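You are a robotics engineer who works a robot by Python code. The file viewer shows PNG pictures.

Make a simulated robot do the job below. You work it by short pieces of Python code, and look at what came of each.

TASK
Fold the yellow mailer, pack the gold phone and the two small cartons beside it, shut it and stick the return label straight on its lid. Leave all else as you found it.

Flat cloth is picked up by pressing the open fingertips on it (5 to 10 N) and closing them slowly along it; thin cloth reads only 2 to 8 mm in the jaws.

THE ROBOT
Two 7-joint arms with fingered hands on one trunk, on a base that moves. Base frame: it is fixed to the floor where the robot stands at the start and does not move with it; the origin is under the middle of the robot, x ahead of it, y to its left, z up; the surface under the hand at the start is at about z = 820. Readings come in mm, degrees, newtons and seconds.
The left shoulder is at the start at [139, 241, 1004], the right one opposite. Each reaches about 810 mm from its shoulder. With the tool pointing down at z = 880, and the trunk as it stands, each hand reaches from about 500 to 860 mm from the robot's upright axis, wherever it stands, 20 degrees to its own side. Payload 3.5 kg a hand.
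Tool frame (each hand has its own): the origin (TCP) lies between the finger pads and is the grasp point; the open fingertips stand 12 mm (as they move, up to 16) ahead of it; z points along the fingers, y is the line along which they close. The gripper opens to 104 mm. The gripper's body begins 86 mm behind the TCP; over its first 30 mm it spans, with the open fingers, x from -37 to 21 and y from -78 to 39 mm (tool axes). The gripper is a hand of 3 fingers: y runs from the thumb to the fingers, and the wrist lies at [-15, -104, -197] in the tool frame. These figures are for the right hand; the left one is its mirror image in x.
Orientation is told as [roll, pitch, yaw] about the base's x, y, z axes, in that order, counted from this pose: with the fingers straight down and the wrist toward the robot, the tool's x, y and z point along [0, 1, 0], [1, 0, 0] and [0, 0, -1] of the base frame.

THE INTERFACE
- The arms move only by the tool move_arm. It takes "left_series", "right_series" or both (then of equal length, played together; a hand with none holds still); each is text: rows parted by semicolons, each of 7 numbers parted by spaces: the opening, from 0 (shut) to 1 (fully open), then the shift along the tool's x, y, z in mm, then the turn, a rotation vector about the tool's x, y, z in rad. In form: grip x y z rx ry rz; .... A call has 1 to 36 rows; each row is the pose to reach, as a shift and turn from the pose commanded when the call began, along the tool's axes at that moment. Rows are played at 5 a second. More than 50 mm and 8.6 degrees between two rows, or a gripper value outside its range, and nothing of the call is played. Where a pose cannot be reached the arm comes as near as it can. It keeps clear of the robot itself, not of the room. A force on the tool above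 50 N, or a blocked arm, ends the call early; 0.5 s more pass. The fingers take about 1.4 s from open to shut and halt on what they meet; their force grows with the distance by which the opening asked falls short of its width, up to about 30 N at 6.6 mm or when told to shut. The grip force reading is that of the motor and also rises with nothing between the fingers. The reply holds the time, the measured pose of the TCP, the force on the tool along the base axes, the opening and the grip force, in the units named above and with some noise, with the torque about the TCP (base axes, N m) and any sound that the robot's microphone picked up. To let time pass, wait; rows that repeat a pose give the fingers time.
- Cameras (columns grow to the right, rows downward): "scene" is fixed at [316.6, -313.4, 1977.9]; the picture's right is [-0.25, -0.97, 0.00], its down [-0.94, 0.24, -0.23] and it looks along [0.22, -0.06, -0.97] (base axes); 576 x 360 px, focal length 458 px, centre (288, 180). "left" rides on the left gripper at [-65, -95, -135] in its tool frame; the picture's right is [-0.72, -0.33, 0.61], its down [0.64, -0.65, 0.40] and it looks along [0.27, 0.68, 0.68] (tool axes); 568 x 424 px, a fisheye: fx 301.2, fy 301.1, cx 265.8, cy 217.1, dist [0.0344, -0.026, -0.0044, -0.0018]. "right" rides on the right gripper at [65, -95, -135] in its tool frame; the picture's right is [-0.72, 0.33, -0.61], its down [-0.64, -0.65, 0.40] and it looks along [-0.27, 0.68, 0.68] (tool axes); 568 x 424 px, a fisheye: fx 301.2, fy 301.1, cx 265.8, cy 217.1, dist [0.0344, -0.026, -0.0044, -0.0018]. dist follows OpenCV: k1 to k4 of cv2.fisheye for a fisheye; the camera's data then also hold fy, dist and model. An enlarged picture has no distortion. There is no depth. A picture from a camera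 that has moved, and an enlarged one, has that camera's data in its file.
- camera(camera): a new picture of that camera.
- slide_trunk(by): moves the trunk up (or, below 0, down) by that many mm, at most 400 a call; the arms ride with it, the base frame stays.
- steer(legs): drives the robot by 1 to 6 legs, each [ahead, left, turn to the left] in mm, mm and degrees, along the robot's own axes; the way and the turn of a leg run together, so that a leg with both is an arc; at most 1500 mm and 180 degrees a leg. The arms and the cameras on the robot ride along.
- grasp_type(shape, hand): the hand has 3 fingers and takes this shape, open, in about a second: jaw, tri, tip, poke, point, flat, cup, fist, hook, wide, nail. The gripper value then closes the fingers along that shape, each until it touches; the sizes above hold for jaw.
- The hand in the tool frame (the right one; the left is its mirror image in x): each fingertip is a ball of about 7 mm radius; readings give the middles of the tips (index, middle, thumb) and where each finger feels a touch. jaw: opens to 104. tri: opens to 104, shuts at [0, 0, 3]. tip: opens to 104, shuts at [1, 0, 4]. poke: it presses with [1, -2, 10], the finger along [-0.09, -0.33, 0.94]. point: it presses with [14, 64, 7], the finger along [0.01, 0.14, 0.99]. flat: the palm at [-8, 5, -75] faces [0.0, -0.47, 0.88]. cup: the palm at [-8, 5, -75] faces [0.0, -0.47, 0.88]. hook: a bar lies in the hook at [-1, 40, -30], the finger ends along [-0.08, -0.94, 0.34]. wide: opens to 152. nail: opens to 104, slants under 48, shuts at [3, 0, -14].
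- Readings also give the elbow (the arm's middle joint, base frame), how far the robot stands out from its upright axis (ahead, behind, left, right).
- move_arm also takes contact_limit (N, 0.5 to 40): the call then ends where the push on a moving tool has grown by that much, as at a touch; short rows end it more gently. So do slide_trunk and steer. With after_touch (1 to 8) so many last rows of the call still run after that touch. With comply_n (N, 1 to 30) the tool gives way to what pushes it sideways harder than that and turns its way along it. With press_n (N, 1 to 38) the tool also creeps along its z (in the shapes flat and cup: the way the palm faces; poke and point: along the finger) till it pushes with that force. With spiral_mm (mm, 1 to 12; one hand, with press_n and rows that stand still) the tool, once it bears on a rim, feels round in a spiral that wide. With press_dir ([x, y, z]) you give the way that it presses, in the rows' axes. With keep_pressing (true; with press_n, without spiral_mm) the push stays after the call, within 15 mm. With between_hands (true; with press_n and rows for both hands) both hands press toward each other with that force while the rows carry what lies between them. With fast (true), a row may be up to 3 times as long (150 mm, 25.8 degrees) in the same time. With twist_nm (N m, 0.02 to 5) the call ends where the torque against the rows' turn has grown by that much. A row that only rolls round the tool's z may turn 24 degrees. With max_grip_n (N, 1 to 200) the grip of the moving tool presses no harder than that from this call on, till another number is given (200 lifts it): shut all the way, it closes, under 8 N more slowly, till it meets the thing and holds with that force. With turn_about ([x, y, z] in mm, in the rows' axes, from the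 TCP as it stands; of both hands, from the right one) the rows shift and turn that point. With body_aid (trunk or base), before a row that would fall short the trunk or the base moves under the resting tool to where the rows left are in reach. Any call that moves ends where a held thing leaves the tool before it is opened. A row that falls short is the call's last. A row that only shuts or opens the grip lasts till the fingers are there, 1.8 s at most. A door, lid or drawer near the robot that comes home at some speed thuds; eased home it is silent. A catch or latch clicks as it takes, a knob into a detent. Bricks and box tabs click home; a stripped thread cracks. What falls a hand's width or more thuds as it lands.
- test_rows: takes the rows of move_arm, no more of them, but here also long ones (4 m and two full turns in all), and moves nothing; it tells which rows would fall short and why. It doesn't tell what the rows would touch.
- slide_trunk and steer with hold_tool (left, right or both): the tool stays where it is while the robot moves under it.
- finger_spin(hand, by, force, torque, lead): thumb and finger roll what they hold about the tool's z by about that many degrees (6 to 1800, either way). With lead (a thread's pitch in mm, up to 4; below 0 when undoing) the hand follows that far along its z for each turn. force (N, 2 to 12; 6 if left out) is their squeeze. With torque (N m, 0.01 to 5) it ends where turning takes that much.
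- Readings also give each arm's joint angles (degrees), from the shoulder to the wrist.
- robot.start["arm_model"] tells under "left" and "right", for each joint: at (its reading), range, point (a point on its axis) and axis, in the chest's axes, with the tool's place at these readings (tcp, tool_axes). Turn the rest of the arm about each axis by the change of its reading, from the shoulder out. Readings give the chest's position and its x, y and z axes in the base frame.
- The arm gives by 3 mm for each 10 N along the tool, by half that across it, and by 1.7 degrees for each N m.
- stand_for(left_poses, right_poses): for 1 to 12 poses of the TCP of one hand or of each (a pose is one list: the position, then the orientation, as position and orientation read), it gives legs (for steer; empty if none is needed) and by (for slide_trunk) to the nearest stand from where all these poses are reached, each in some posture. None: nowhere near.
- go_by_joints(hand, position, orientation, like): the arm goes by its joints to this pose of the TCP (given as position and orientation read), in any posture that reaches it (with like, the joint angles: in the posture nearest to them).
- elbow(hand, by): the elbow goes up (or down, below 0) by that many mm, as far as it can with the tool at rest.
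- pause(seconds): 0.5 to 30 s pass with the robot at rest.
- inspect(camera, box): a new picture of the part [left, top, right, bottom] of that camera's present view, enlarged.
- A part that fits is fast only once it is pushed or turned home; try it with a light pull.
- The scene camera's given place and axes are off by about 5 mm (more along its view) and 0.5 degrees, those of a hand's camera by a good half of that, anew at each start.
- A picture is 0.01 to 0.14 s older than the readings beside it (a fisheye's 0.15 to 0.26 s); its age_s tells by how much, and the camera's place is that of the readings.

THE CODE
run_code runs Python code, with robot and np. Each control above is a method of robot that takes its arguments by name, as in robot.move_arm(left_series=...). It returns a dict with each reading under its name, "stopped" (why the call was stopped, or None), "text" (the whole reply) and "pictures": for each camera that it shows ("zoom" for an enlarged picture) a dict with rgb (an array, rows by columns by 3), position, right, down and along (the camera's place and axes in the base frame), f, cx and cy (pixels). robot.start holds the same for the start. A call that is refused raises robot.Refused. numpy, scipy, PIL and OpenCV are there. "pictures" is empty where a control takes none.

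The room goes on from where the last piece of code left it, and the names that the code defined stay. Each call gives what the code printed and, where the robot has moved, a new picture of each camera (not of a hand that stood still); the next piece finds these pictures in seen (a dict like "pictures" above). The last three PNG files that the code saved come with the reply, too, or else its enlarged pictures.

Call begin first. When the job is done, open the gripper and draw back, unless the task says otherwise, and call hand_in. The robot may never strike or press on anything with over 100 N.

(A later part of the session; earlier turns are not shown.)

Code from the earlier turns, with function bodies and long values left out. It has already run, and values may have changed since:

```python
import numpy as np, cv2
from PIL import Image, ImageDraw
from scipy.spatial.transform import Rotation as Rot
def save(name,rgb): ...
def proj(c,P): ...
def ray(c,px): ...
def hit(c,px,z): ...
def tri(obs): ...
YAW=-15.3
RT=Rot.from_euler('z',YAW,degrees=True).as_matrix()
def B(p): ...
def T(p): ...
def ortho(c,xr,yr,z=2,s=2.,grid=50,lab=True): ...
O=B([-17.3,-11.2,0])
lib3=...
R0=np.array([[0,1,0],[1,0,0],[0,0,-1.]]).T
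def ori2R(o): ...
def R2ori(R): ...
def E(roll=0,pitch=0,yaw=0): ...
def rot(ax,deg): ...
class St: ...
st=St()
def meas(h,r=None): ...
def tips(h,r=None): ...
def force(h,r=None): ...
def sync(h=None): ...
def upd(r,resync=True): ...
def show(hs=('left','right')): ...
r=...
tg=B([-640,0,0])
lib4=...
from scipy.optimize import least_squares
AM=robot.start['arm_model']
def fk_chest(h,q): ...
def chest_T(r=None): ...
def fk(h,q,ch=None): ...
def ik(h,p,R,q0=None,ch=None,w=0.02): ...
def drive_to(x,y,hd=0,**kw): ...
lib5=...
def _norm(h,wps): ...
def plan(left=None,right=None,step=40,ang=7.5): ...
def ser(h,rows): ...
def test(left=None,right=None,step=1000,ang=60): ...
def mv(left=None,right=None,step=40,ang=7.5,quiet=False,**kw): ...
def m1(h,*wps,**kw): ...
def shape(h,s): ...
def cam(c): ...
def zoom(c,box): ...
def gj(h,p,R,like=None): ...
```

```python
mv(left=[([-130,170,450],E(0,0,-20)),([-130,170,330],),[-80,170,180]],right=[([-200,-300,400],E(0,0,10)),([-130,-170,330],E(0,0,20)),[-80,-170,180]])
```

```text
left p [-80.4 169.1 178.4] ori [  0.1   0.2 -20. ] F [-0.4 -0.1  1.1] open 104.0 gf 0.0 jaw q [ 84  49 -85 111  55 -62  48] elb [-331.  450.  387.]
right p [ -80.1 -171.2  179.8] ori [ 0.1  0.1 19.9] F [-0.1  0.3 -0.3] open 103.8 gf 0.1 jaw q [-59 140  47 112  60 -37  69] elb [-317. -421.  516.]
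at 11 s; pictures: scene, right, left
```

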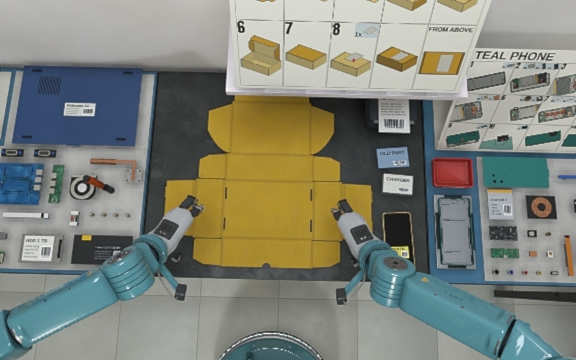

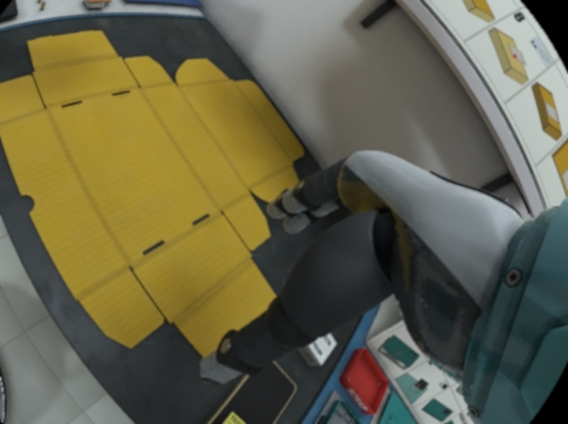

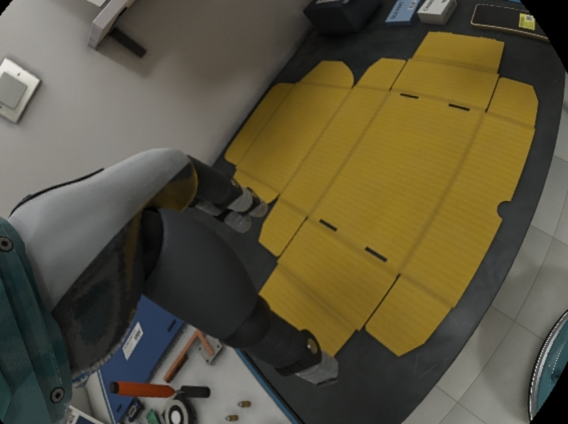

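```python
q,e1,e2=ik('right',np.array([-80,-170,180]),E(0,0,20),q0=[84,49,-85,111,55,-62,48]); print(q,e1,e2,fk('right',q)[2].round(0))
save('a.png',np.hstack([ortho(seen['left'],(-190,370),(-300,300),s=1.3),ortho(seen['right'],(-190,370),(-300,300),s=1.3)]))
cal_pics=[seen['left'],seen['right']]
```

```text
[ 82.82721933  49.54526544 -83.39866836 111.50542415  54.62515429
 -63.41491728  48.08793971] 0.00010371964885514235 3.478159143447525e-05 [[-544. -174.  426.]
 [-544. -241.  426.]
 [-486. -310.  413.]
 [-330. -452.  381.]
 [-263. -387.  377.]
 [-173. -220.  377.]
 [-142. -209.  333.]]
at 11 s; pictures: a.png
```

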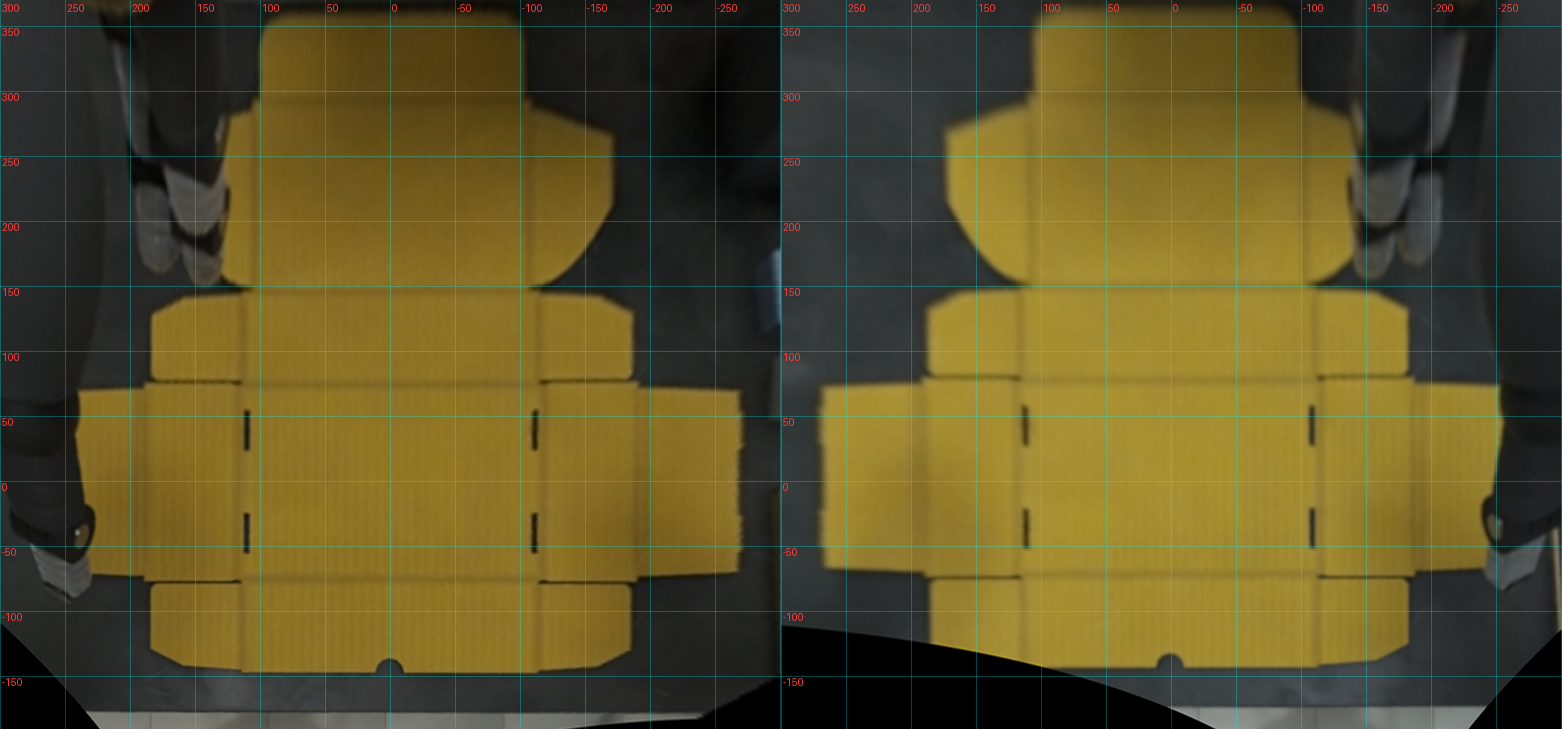

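```python
m1('right',[-170,-220,260])
q,e1,e2=ik('right',np.array([-160,-200,270]),E(0,0,20),q0=[84,49,-85,111,55,-62,48]); print(q,e1,e2)
gj('right',[-160,-200,270],E(0,0,20),like=q)
Rside=np.array([[0,0,1],[1,0,0],[0,1,0.]]).T
print(test(right=[([-80,-60,300],Rside)]))
```

```text
right p [-170.4 -219.9  257.5] ori [ 0.1  0.  19.8] F [ 0.6 -0.   0.7] open 103.8 gf 0.1 jaw q [-36 120  41 134  70 -47  60] elb [-415. -492.  541.]
[ 95.29785285  63.24121933 -80.23175856 131.28983815  68.01005082
 -72.91092911  51.21384218] 0.002983825213530982 0.0008390320608507235
right p [-160.2 -200.2  269.2] ori [-0.1  0.2 19.9] F [ 0.7 -0.   0. ] open 103.8 gf 0.1 jaw q [ 91  63 -77 131  67 -74  51] elb [-380. -495.  425.]
every row is in reach
right fingertips at the last pose, as now bent (base frame): [[462.0, -367.0, 1128.0], [463.0, -367.0, 1111.0], [349.0, -338.0, 1121.0]]
at 17 s; pictures: scene, right
```

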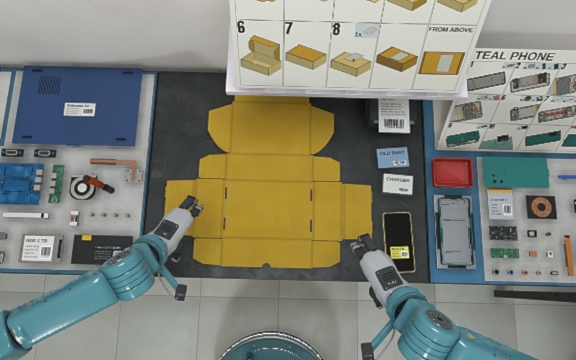

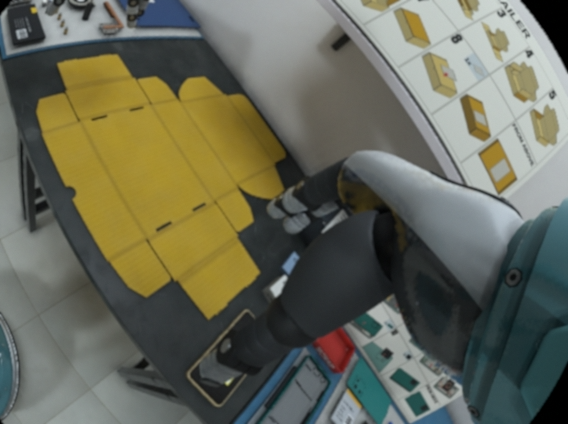

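```python
cal_pics.append(seen['right'])
m1('left',[-80,260,180],quiet=True)
m1('right',([-60,40,330],Rside))
def prof(h,lab):
    p,R=meas(h); c=cam('scene'); u=proj(c,B(p+R@[0,-10,-55]))
    z=zoom('scene',[u[0]-70,u[1]-55,u[0]+70,u[1]+55])
    s=2.2; ys=np.arange(-130,130,1/s); zs=np.arange(-170,40,1/s); Yy,Zz=np.meshgrid(ys,zs)
    P=B(p+np.stack([0*Yy,Yy,Zz],-1)@R.T); uv=proj(z,P).astype(np.float32)
    im=Image.fromarray(cv2.remap(z['rgb'],uv[...,0]-.5,uv[...,1]-.5,cv2.INTER_CUBIC)); d=ImageDraw.Draw(im,'RGBA')
    for y in range(-120,130,20): d.line([((y+130)*s,0),((y+130)*s,im.height)],fill=(0,255,255,60)); d.text(((y+130)*s,0),str(y),fill='red')
    for zz in range(-160,40,20): d.line([(0,(zz+170)*s),(im.width,(zz+170)*s)],fill=(0,255,255,60)); d.text((0,(zz+170)*s),str(zz),fill='red')
    for t in st.last[h+'_fingertips']:
        x,y=(t[1]+130)*s,(t[2]+170)*s; d.ellipse([x-7*s,y-7*s,x+7*s,y+7*s],outline='red')
    d.text((40,20),lab,fill='white'); print(lab,st.last[h+'_fingertips'],st.last[h+'_opening'])
    return np.array(im)
ims=[prof('right','jaw 1')]
m1('right',(None,None,0.),None,None,step=1000,quiet=True); ims.append(prof('right','jaw 0'))
shape('right','nail'); m1('right',(None,None,0.4),None,quiet=True); ims.append(prof('right','nail .4'))
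m1('right',(None,None,0.),None,quiet=True); ims.append(prof('right','nail 0'))
shape('right','poke'); ims.append(prof('right','poke'))
shape('right','point'); ims.append(prof('right','point'))
save('a.png',np.vstack([np.hstack(ims[:3]),np.hstack(ims[3:])]))
```

```text
right p [-61.1  40.4 331.8] ori [90.3 -0.4  0. ] F [-0.1  0.3  0.6] open 103.8 gf 0.1 jaw q [ 51  29 -52 104  45 -18  99] elb [-336. -369.  244.]
jaw 1 [[5.5, 57.9, 2.6], [-10.6, 58.6, 3.8], [0.2, -58.9, 2.5]] 103.8
jaw 0 [[7.6, 1.3, 2.9], [-13.6, 0.0, 2.0], [-2.5, -0.5, 0.7]] 0.0
nail .4 [[0.8, 28.9, -14.3], [-8.6, -3.6, -47.0], [1.2, -29.7, -15.1]] 42.0
nail 0 [[4.0, 2.9, -14.2], [-7.9, -3.6, -50.1], [3.2, -7.1, -14.3]] 0.0
poke [[2.6, 4.3, 3.9], [-9.0, -3.5, -43.8], [10.4, -0.9, -39.9]] 0.0
point [[14.0, 65.0, -1.8], [-9.7, -7.8, -51.9], [17.3, 32.2, -25.7]] 0.0
at 34 s; pictures: scene, right, left, a.png
```

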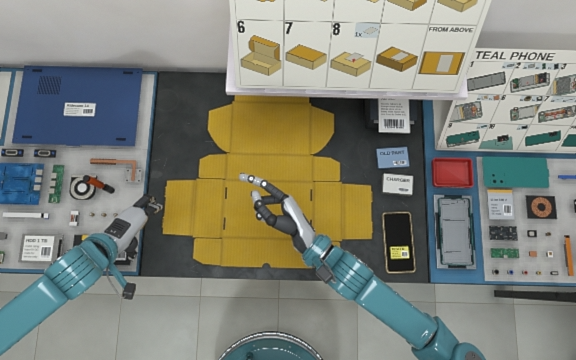

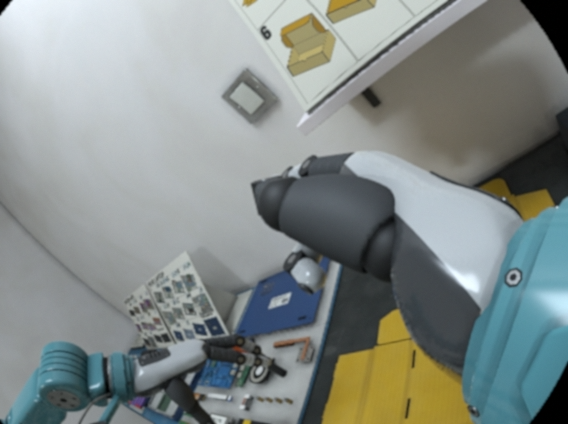

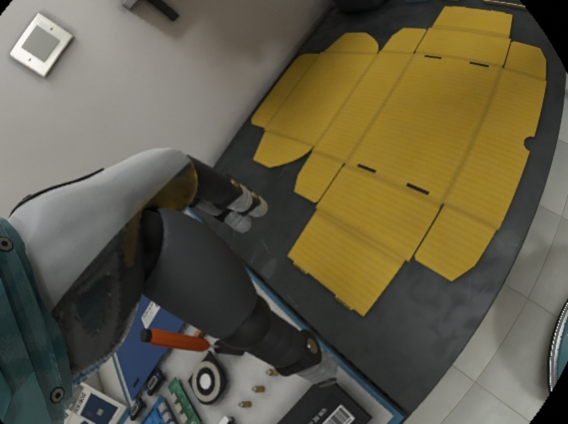

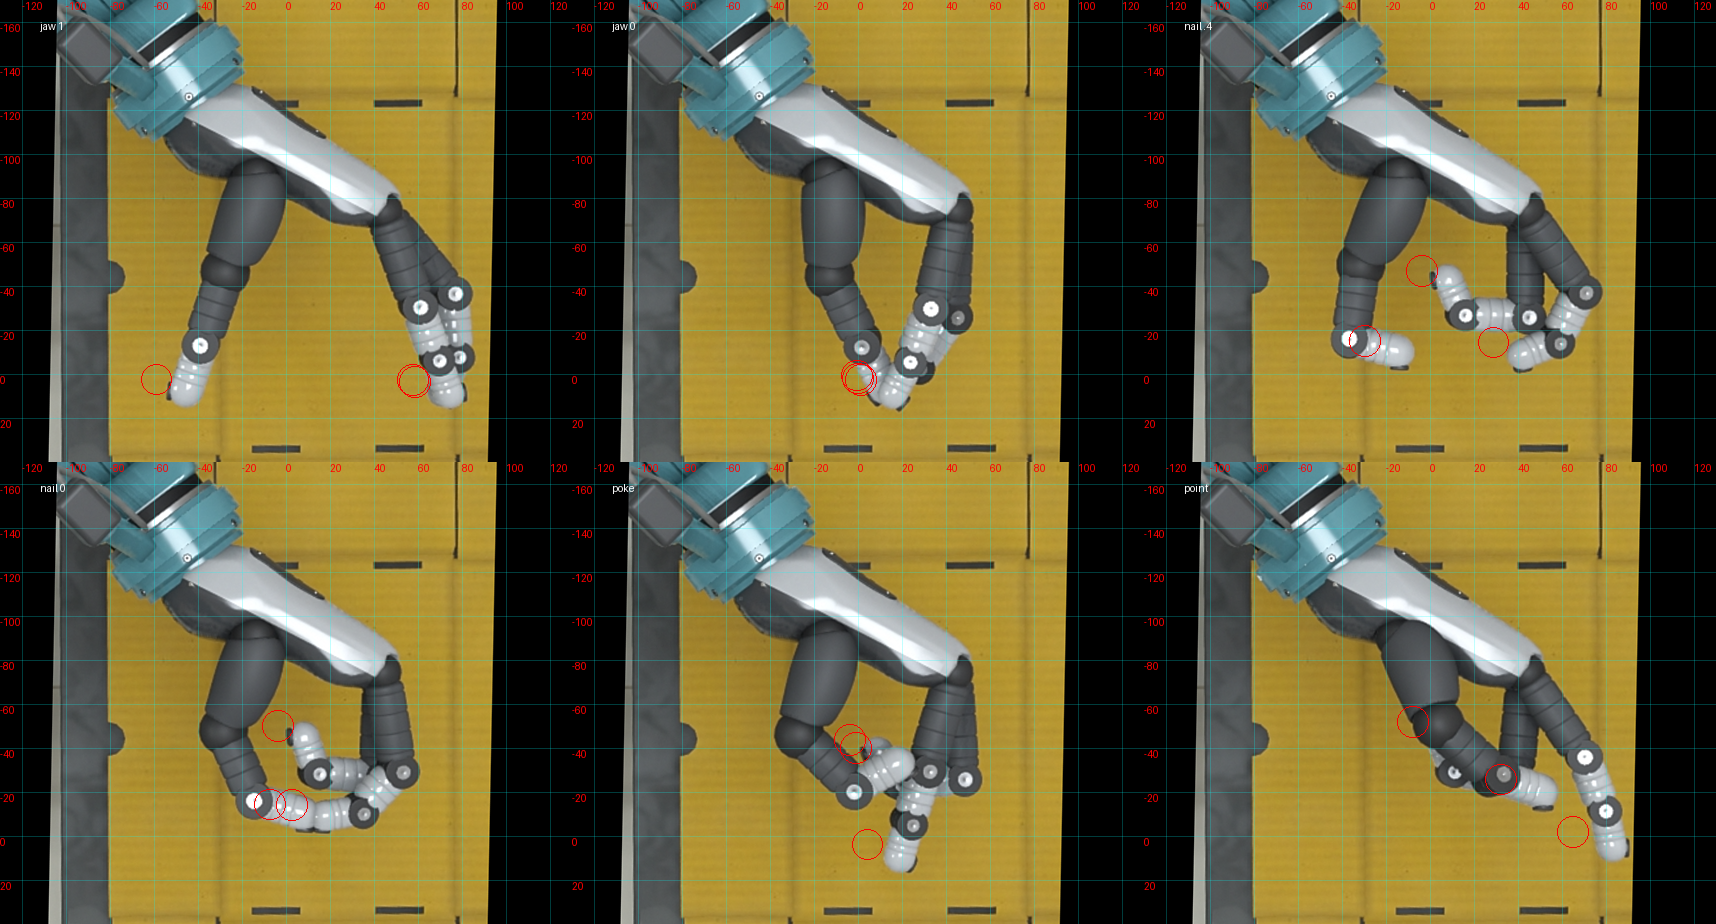

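```python
# scene calibration: points seen with the uncorrected camera vs true
c0=robot.start['pictures']['scene']
off=np.array([17.3,11.2,0])
obs=[]
for x,y in [(-146,112),(-146,-112),(70,264),(70,-264),(292,105),(292,-105),(0,0)]:
    obs.append((proj(c0,B(np.array([x,y,2])+off+[-1,-0.7,0])),np.array([x,y,2.])))
p,R=meas('right')
for t,d in (([14,65,-1.8],[0,17.5,5]),):
    obs.append((proj(c0,B(p+R@(np.array(t)+d))),p+R@np.array(t)))
def corr(c,x):
    c=dict(c); Rr=Rot.from_rotvec(x[3:]).as_matrix(); c['position']=np.array(c['position'])+x[:3]
    for k in('right','down','along'): c[k]=Rr@np.array(c[k])
    return c
def f(x):
    c=corr(c0,x); return np.r_[np.concatenate([(proj(c,B(P))-u)*3 for u,P in obs]),x[:3]/6,x[3:]/0.009]
s=least_squares(f,np.zeros(6),x_scale=[1,1,1,.001,.001,.001]); SC=s.x; print(SC,s.fun.round(1))
_cam,_zoom=cam,zoom
def cam(c): 
    p=_cam(c); return corr(p,SC) if c=='scene' else p
def zoom(c,box):
    p=_zoom(c,box); return corr(p,SC) if c=='scene' else p
def zat(c,P,half=40,asp=None):
    u=proj(cam(c),B(P)); W,H=(576,360) if c=='scene' else (568,424)
    hx,hy=(half*1.6,half) if c=='scene' else (half,half)
    x0=np.clip(u[0]-hx,0,W-2*hx); y0=np.clip(u[1]-hy,0,H-2*hy)
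    return zoom(c,[x0,y0,x0+2*hx,y0+2*hy])
shape('right','nail'); m1('right',(None,None,0.4),None,quiet=True)
p,R=meas('right'); t=tips('right')
a=zat('scene',p+R@[0,0,-15],18); b=zat('right',t[2],45); c=zat('right',t[0],45)
save('a.png',cv2.resize(a['rgb'],None,fx=2,fy=2,interpolation=cv2.INTER_CUBIC)); save('b.png',np.hstack([b['rgb'],c['rgb']]))
print(proj(a,B(t))*2,a['f'],proj(b,B(t)),proj(c,B(t)))
```

```text
[-1.56781843e+01  9.98546428e+00  2.28999379e-01 -1.30321836e-02
  2.42048112e-03 -1.19408100e-03] [ 0.5 -0.1  0.7 -0.2 -0.6 -0.7 -0.3  0.4  0.  -0.5  0.1  0.4  0.6 -0.2
 -0.9  1.  -2.6  1.7  0.  -1.4  0.3 -0.1]
[[589.9619434   71.13057936]
 [938.52628957 423.21161652]
 [586.54445564 680.36574974]] 4545.9 [[ 472.61229335 -179.73384015]
 [ 695.82456272   -4.82336571]
 [ 294.43989272  266.39982002]] [[282.17775325 283.2807236 ]
 [527.58449943 475.58292331]
 [ 86.289287   773.77441468]]
at 37 s; pictures: scene, right, a.png, b.png
```

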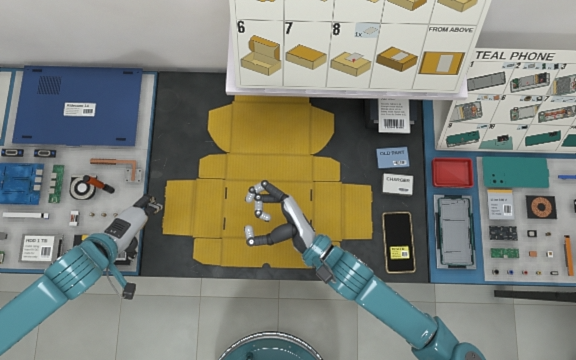

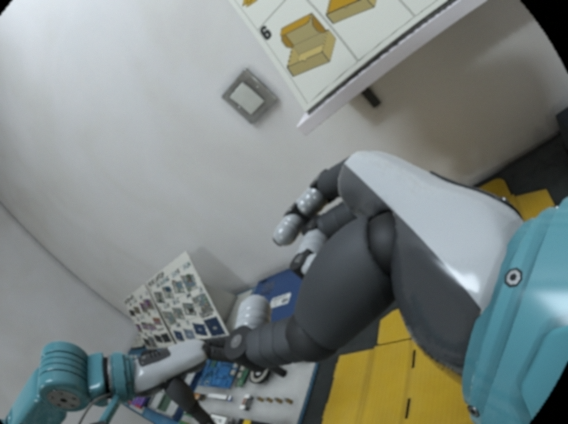

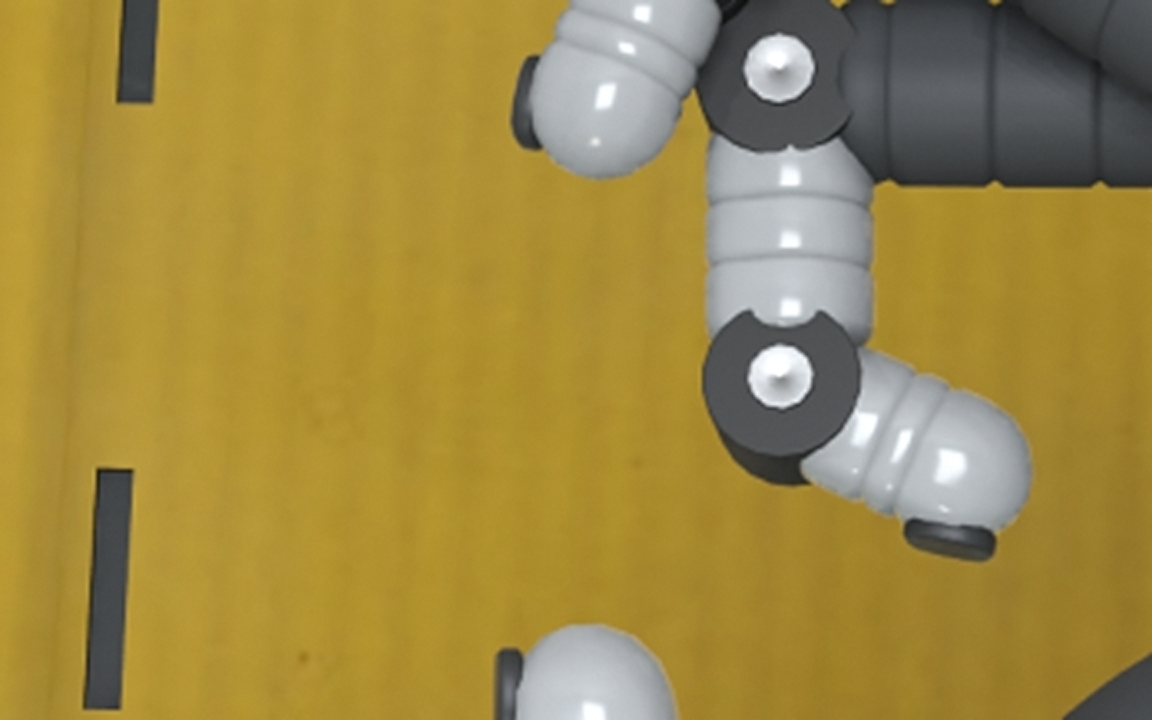

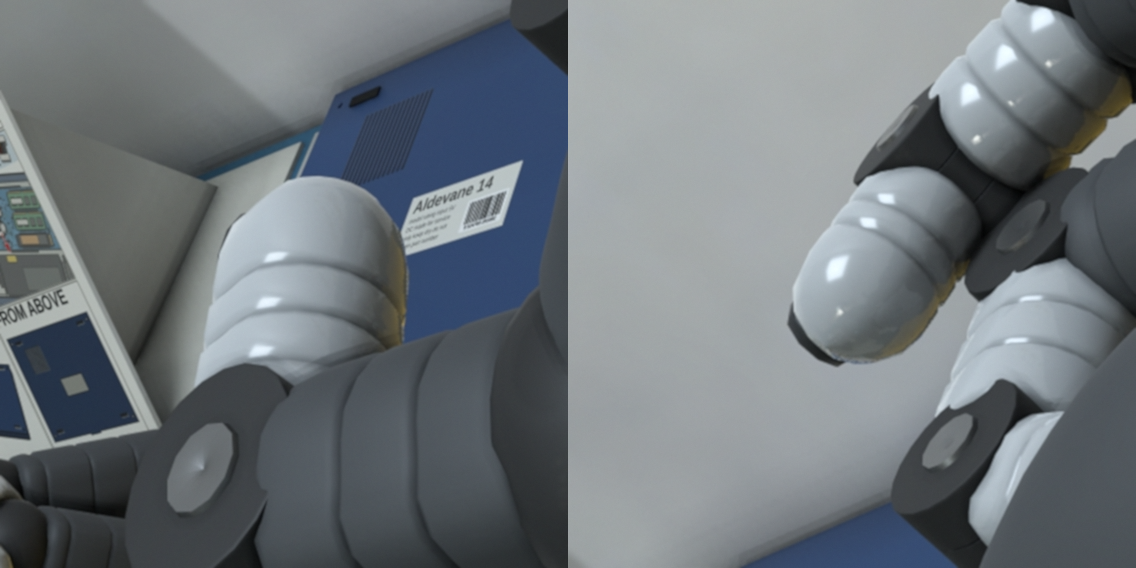

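```python
shape('right','jaw')
m1('right',([-40,-60,200],E(0,0,30),1.),([0,-40,35],E(0,0,30),0.15),None,None,quiet=True)
def touch(h,d,lim=3,step=2.5,**kw):
    r=m1(h,st.cmd[h][0]+np.array(d,float),step=step,contact_limit=lim,quiet=True,**kw); return r
touch('right',[0,0,-35]); print(st.last['text']); print(tips('right'))
r=robot.pause(seconds=1); st.last=r; show('right'); print(tips('right'))
```

```text
right p [ -0.1 -37.6  15.6] ori [ 0.  -0.2 30.3] F [ 0.5 -0.2  0. ] open 15.3 gf 0.1 jaw q [  80   14 -109   63   60  -31   41] elb [-257. -286.  337.]
  >> stopped in row 10 (right hand): the force on the tool changed by as much as was asked; the commanded pose now lies on the row's line, as far along as the tool got ['right_touch: [-, -, [2.7, -19.3, 12.3]]', "stopped in row 10 (right hand): the force on the tool changed by as much as was asked; the commanded pose now lies on the row's line, as far along as the tool got"]
time_s: 45.2
left_position: [489.6, -47.1, 998.3]
left_orientation: [0.1, 0.2, -35.2]
left_contact_force: [-0.4, 0.2, -0.7]
left_ft_torque: [0.0, -0.01, -0.02]
left_opening: 104.0
left_finger_force: 0.0
left_shape: jaw
left_fingertips: [[-6.3, 57.7, 2.8], [11.2, 59.2, 4.1], [-0.1, -58.5, 1.9]]
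left_joint angles: [83.5, 62.0, -84.7, 109.5, 63.3, -54.8, 34.0]
left_elbow: [260.0, 259.2, 1214.5]
right_position: [488.5, -354.9, 835.6]
right_orientation: [0.0, -0.2, 15.0]
right_contact_force: [0.4, -0.3, 0.0]
right_ft_torque: [-0.02, 0.02, -0.03]
right_opening: 15.3
right_finger_force: 0.1
right_shape: jaw
right_fingertips: [[6.3, 14.8, 3.3], [-11.1, 14.5, 3.6], [0.3, -16.3, 3.1]]
right_touch: [-, -, [2.7, -19.3, 12.3]]
right_joint angles: [80.2, 13.6, -108.8, 62.6, 59.9, -31.0, 41.2]
right_elbow: [175.2, -526.5, 1156.7]
right joints allow a turn about the tool's z of: [80.0, 0.0]
trunk travel left (down, up): [-342.0, 412.0]
robot x, y, heading: [-78.1, -159.7, -15.0]
stands out: [655.0, 240.0, 560.0, 360.0]
chest position: [-45.3, -170.1, 1247.6]
chest axes: [[0.9612, -0.2588, -0.096], [0.26, 0.9656, 0.0], [0.0927, -0.025, 0.9954]]
stopped in row 10 (right hand): the force on the tool changed by as much as was asked; the commanded pose now lies on the row's line, as far along as the tool got
[[  9.47684715 -24.71855283  12.35168175]
 [ 17.99751486 -39.89246444  12.05063638]
 [-14.34802791 -45.58999187  12.44312127]]
right p [ -0.1 -37.8  15.6] ori [ 0.  -0.2 30.3] F [-0.2 -0.8  0.8] open 15.4 gf 0.1 jaw q [  80   14 -109   63   60  -31   41] elb [-257. -286.  337.]
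  >> None ['right_touch: [-, -, [3.1, -19.1, 12.1]]']
[[  9.52962176 -24.91146431  12.35168175]
 [ 18.05028947 -40.08537592  12.05063638]
 [-14.2952533  -45.78290335  12.44312127]]
at 46 s; pictures: scene, right
```

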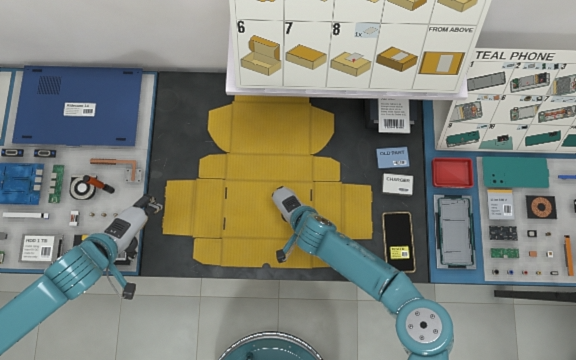

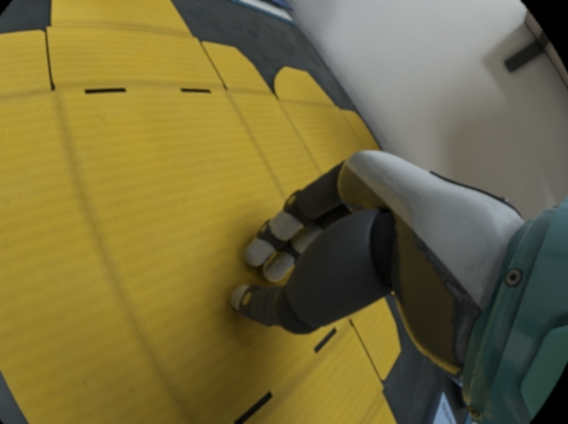

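```python
def press(h,n,rows=4,keep=True,**kw):
    return m1(h,*[None]*rows,press_n=n,keep_pressing=keep,**kw)
press('right',10)
shape('left','nail')
print(test(left=[([0,250,60],E(0,0,-90),0.42)]))
m1('left',([0,258,60],E(0,-4,0),0.42) if False else ([0,258,60],E(0,-4,-90),0.42),None,None)
print(tips('left'))
```

```text
right p [  0.9 -38.4  15.6] ori [ 0.1 -0.1 30.2] F [-1.9 -1.  10.1] open 16.1 gf 0.0 jaw q [  80   13 -109   62   61  -31   40] elb [-255. -282.  339.]
  >> None ['right_touch: [-, -, [3.8, -20.3, 11.5]]']
left hand would fall short: row 2 (row 2: the arm is stretched; short by 9.0 mm and 4.0 degrees; the last pose is in reach with the trunk moved by -150.0 mm; with body_aid the robot looks for a place from which the rows are in reach)
left fingertips at the last pose, as now bent (base frame): [[549.0, -134.0, 876.0], [574.0, -77.0, 924.0], [580.0, -21.0, 876.0]]
!! off left 11.6 6.1
left p [ -8.2 257.1  68.2] ori [ -0.2  -3.6 -83.9] F [-0.5  0.5 -0.1] open 43.6 gf 0.0 nail q [  76   20  -72   15  116  -79 -100] elb [-267.  320.  335.]
  >> None ['left hand out of reach, approached as far as the arm can: row 10 (row 10: the arm is stretched; short by 13.0 mm and 6.0 degrees)', 'right_touch: [-, -, [2.7, -18.8, 11.4]]']
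[[ -5.80553623 229.61629649  83.86410707]
 [  0.91604329 264.72936969 114.6412489 ]
 [-12.65323455 288.09153425  81.56506464]]
at 52 s; pictures: scene, left
```

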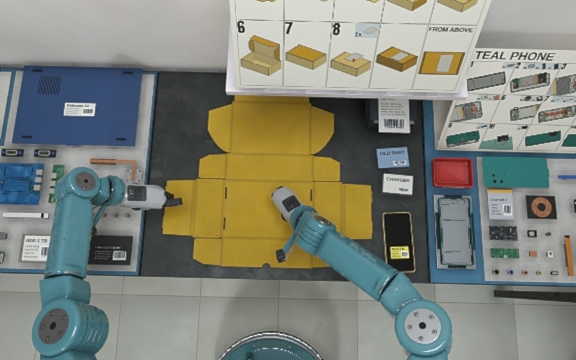

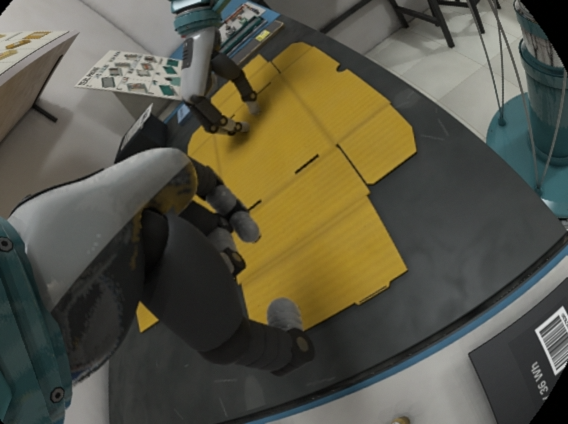

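```python
m1('right',st.cmd['right'][0]+[0,0,30],quiet=True)
upd(robot.slide_trunk(by=-80,hold_tool='both')); print(st.last['stopped'])
drive_to(-560,0,hold_tool='both'); show()
def ok(left=None,right=None):
    t=test(left,right); 
    if not t.startswith('every row'): print(t.split('\n')[0])
    return t.startswith('every row')
def mvt(left=None,right=None,**kw):
    if not ok(left,right): raise Exception('not in reach')
    return mv(left,right,**kw)
def t1(h,*wps,**kw): return mvt(**{h:list(wps)},**kw)
t1('left',([0,258,30],E(0,-4,-90),0.42))
t1('right',[0,-40,19],quiet=True); press('right',10)
print(tips('left'))
```

```text
None
robot at [-562.   -1.    0.] 0.2 None
left p [ -6.9 258.5  67.5] ori [ -0.2  -3.6 -83.9] F [-0.5  0.2 -0.1] open 43.6 gf 0.2 nail q [ 80  48 -74  70 116 -71 -71] elb [-275.  447.  279.]
right p [  0.9 -37.7  38.8] ori [ 0.  -0.2 30.3] F [-0.3 -0.2  0.1] open 14.7 gf 0.0 jaw q [  95   26 -104   94   53  -48   56] elb [-200. -345.  315.]
left p [ -0.5 259.3  29.5] ori [ -0.1  -4.2 -90.3] F [ 0.1 -0.1  0.8] open 43.6 gf 0.1 nail q [ 77  42 -74  58 117 -75 -84] elb [-261.  423.  260.]
right p [ -0.3 -39.7  15.3] ori [ 0.1 -0.2 30.3] F [-1.5 -1.3 11.9] open 15.5 gf 0.1 jaw q [  91   25 -105   92   50  -46   56] elb [-202. -345.  300.]
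  >> None ['right_touch: [-, -, [3.4, -19.4, 11.4]]']
[[ -1.40988615 231.78578866  45.60312745]
 [  9.00766267 266.23622933  76.09873064]
 [ -1.90472928 290.63617521  42.78938746]]
at 60 s; pictures: scene, left
```

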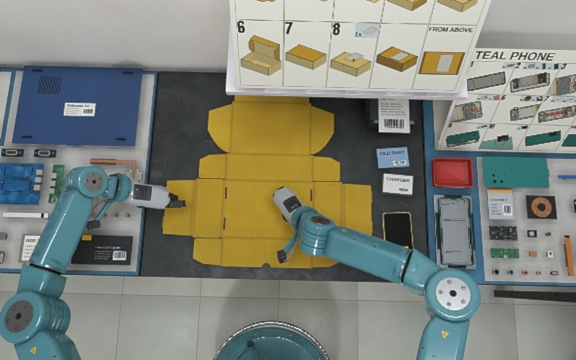

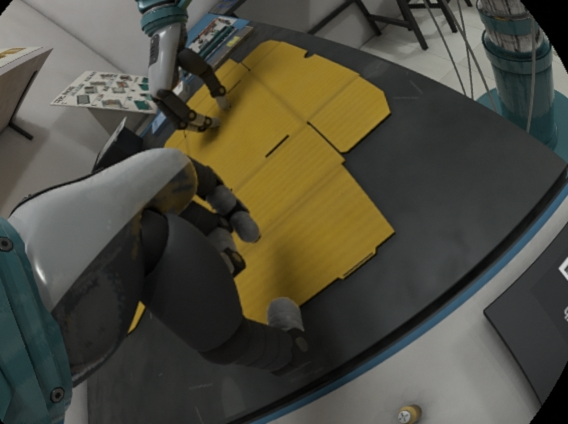

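```python
m1('left',([0,243,8],E(0,-5,-90)),quiet=True)
touch('left',[0,0,-18],lim=2,step=2); print(tips('left'))
press('left',2,keep=False); print(tips('left'))
t=tips('left'); a=zat('left',t[2],70); b=zat('right',t[2],30)
save('a.png',np.hstack([a['rgb'],b['rgb']]))
```

```text
left p [ -0.6 243.6  -5.3] ori [  0.1  -4.7 -90. ] F [0.4 0.2 1.6] open 43.6 gf 0.1 nail q [ 73  39 -73  56 116 -72 -86] elb [-255.  408.  242.]
  >> stopped in row 8 (left hand): the force on the tool changed by as much as was asked; the commanded pose now lies on the row's line, as far along as the tool got ['left_touch: [-, -, [2.7, -32.9, -7.5]]', 'right_touch: [-, -, [4.4, -18.7, 11.7]]', "stopped in row 8 (left hand): the force on the tool changed by as much as was asked; the commanded pose now lies on the row's line, as far along as the tool got"]
[[ -1.18781813 216.35868679  10.8874424 ]
 [  9.05474488 251.14765648  41.05625894]
 [ -1.79026068 275.17525681   7.45551078]]
left p [ 1.000e-01  2.433e+02 -5.100e+00] ori [  0.2  -4.7 -90. ] F [-0.9  0.2  4.5] open 43.0 gf 0.0 nail q [ 73  39 -73  55 116 -72 -86] elb [-252.  406.  242.]
  >> None ['left_touch: [-, -, [2.7, -32.5, -7.3]]', 'right_touch: [[9.2, 15.1, 11.5], -, [2.7, -18.9, 11.9]]']
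[[ -0.59786015 216.0082536   11.08633543]
 [  9.58723467 250.79868396  41.27291852]
 [ -1.2027434  274.82473729   7.65335376]]
at 65 s; pictures: scene, left, a.png
```

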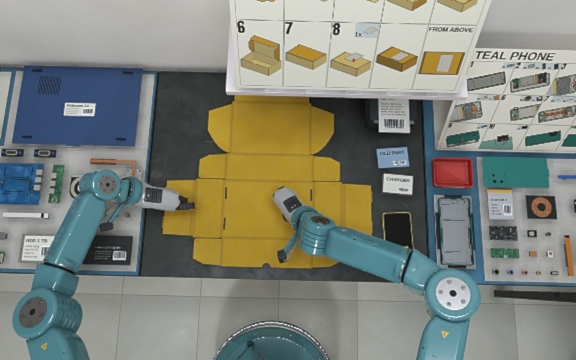

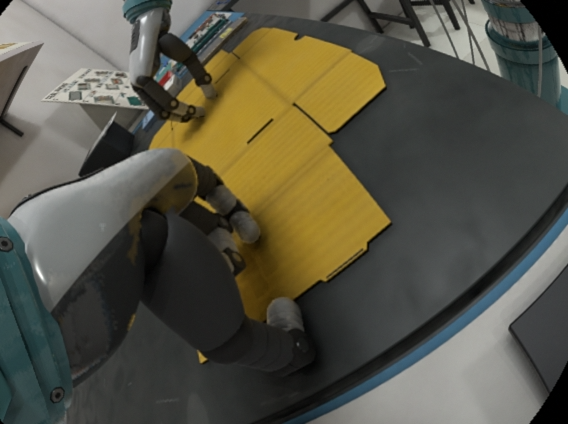

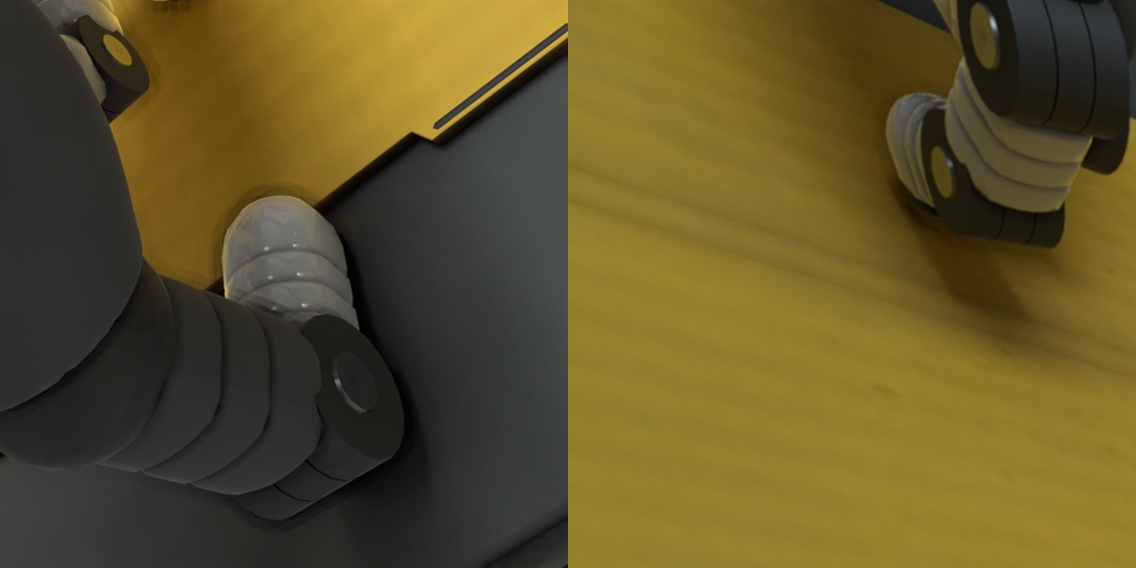

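```python
for i in range(6):
    m1('left',st.cmd['left'][0]+[0,-3,0],quiet=True); print(meas('left')[0].round(1),force('left').round(1),force('right').round(1),st.last.get('left_touch'),st.last['left_opening'])
    if abs(force('left')[1])>7: break
t=tips('left'); a=zat('left',t[2],70); save('a.png',a['rgb'])
```

```text
[  0.6 241.9  -4.8] [0.4 1.3 2.9] [-1.5 -3.6 10.3] [None, None, [1.4, -30.1, -6.8]] 44.6
[  0.3 241.8  -4.8] [0.  5.9 4.9] [-1.4 -4.4 10.7] [None, None, [2.6, -28.3, -6.5]] 43.3
[  1.9 238.7  -4.7] [-0.4  6.9  5.2] [-0.8 -2.2  9.6] [None, None, [0.7, -26.6, -7.1]] 44.3
[  1.9 234.5  -4.8] [-0.6  4.6  1.8] [ 1.9 -1.8  8.2] [None, None, [3.0, -25.9, -7.2]] 43.6
[  0.9 232.8  -4. ] [0.6 6.3 1.8] [ 0.8 -1.  10. ] [None, None, [2.5, -26.0, -6.3]] 43.2
[  0.6 228.9  -4.6] [-0.8  5.4  1.9] [ 0.5  0.1 10.8] [None, None, [2.3, -25.4, -7.1]] 43.8
at 69 s; pictures: scene, left, a.png
```

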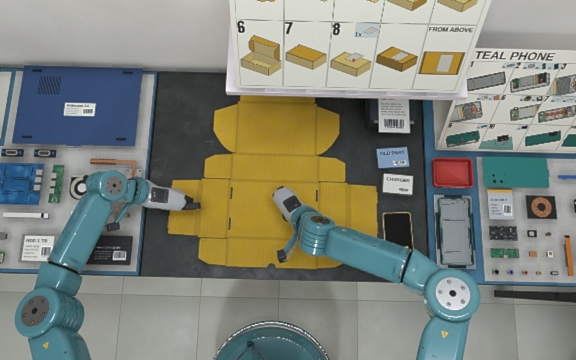

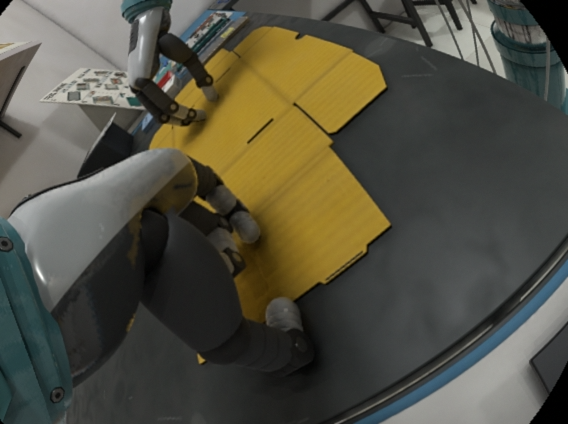

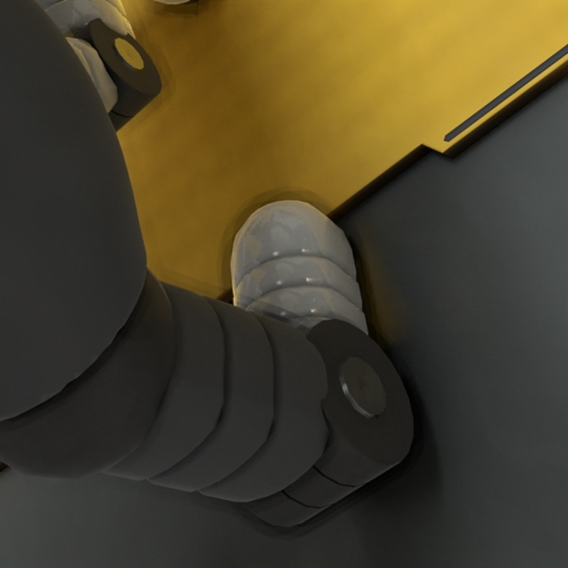

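```python
mv(left=[st.cmd['left'][0]+[0,6,0],st.cmd['left'][0]+[0,6,60]],right=[st.cmd['right'][0]+[0,0,20],st.cmd['right'][0]+[0,0,50]],quiet=True)
shape('left','jaw')
mvt(left=[([0,120,50],E(0,0,-30),1.),[0,120,22]],right=[([0,-144,50],E(0,0,30),1.),[0,-144,22]])
print(tips('left'),tips('right'))
mv(left=[None]*6,right=[None]*6,press_n=6,keep_pressing=True)
```

```text
!! off left 3.8 0.4
left p [ -2.7 120.1  24.6] ori [ -0.3  -0.1 -30.2] F [ 0.   0.7 -0.5] open 98.4 gf 0.0 jaw q [ 80  39 -87  98  52 -51  38] elb [-246.  408.  264.]
right p [  -1.1 -144.5   19.3] ori [ 0.1 -0.2 29.8] F [0.  1.  0.5] open 98.9 gf 0.1 jaw q [  92   42 -105   99   54  -41   46] elb [-240. -424.  312.]
[[ 45.5559246   85.34933177  21.6332156 ]
 [ 53.45177799  98.91062346  20.15103242]
 [-54.59611726 150.24575687  23.29529858]] [[  46.30372403 -110.06590201   16.6141735 ]
 [  55.63554841 -124.53989507   15.28730552]
 [ -52.09463178 -174.4878666    17.19214618]]
left p [ -0.8 118.5  13.9] ori [ -0.1  -0.7 -30.2] F [-0.3  1.9  5.4] open 97.9 gf 0.0 jaw q [ 78  39 -87  98  50 -50  39] elb [-250.  406.  256.]
right p [   0.5 -145.3   13.3] ori [-0.1 -0.8 29.8] F [-0.1 -2.3  5.1] open 98.7 gf 0.1 jaw q [  91   42 -105   99   52  -40   46] elb [-241. -421.  303.]
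  >> None ['left_touch: [-, [11.8, 61.3, 11.7], -]', 'right_touch: [-, [-9.5, 62.7, 12.6], -]']
at 75 s; pictures: scene, right, left
```

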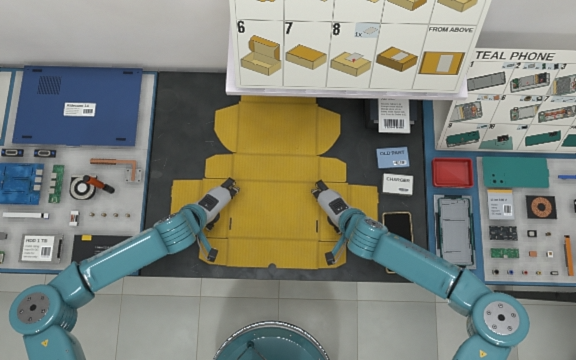

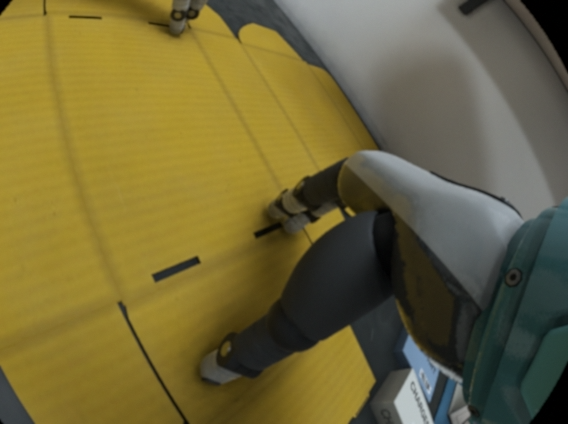

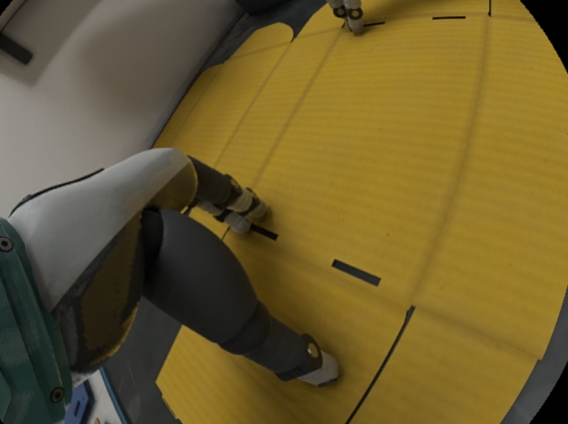

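```python
src=open('lib.py').read()
exec(lib5.replace('e>3+0.45','e>6+0.45').replace('def cam(c)','def _cam(c)').replace('def zoom(c,box)','def _zoom(c,box)'))
d=np.array([-80,25,0.])
mv(left=[st.cmd['left'][0]+[0,15,0],st.cmd['left'][0]+d],right=[st.cmd['right'][0]+[0,15,0],st.cmd['right'][0]+d],step=6,press_n=6)
mv(left=[st.cmd['left'][0]+[0,0,30],([-100,200,170],E(0,0,-20))],right=[st.cmd['right'][0]+[0,0,30],([-100,-180,170],E(0,0,20))])
L=cam('left'); Rr=cam('right')
save('a.png',np.hstack([ortho(L,(-250,300),(-300,300),z=3,s=1.4),ortho(Rr,(-250,300),(-300,300),z=3,s=1.4)]))
```

```text
left p [-77.9 145.   13.3] ori [ -0.2  -0.9 -29.9] F [1.6 0.4 5.5] open 98.3 gf 0.1 jaw q [ 73  51 -86 118  40 -55  48] elb [-292.  453.  252.]
right p [ -79.1 -119.6   12.9] ori [-0.2 -1.2 29.7] F [ 2.2 -0.3  7.6] open 98.8 gf 0.1 jaw q [  86   46 -102  118   37  -52   61] elb [-260. -436.  285.]
  >> None ['left_touch: [-, [10.4, 62.8, 10.6], -]', 'right_touch: [-, [-9.4, 63.4, 12.0], [-0.3, -59.4, 9.6]]']
left p [-100.3  197.5  169.3] ori [ -0.1   0.8 -20.1] F [ 0.8  0.1 -0.5] open 98.0 gf 0.1 jaw q [ 90  62 -75 131  64 -74  50] elb [-320.  492.  327.]
right p [ -98.9 -180.   170.9] ori [ 0.1  0.8 20.3] F [-0.1  0.6 -0.5] open 98.9 gf 0.0 jaw q [106  59 -93 131  65 -68  57] elb [-304. -482.  365.]
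at 82 s; pictures: scene, right, left, a.png
```

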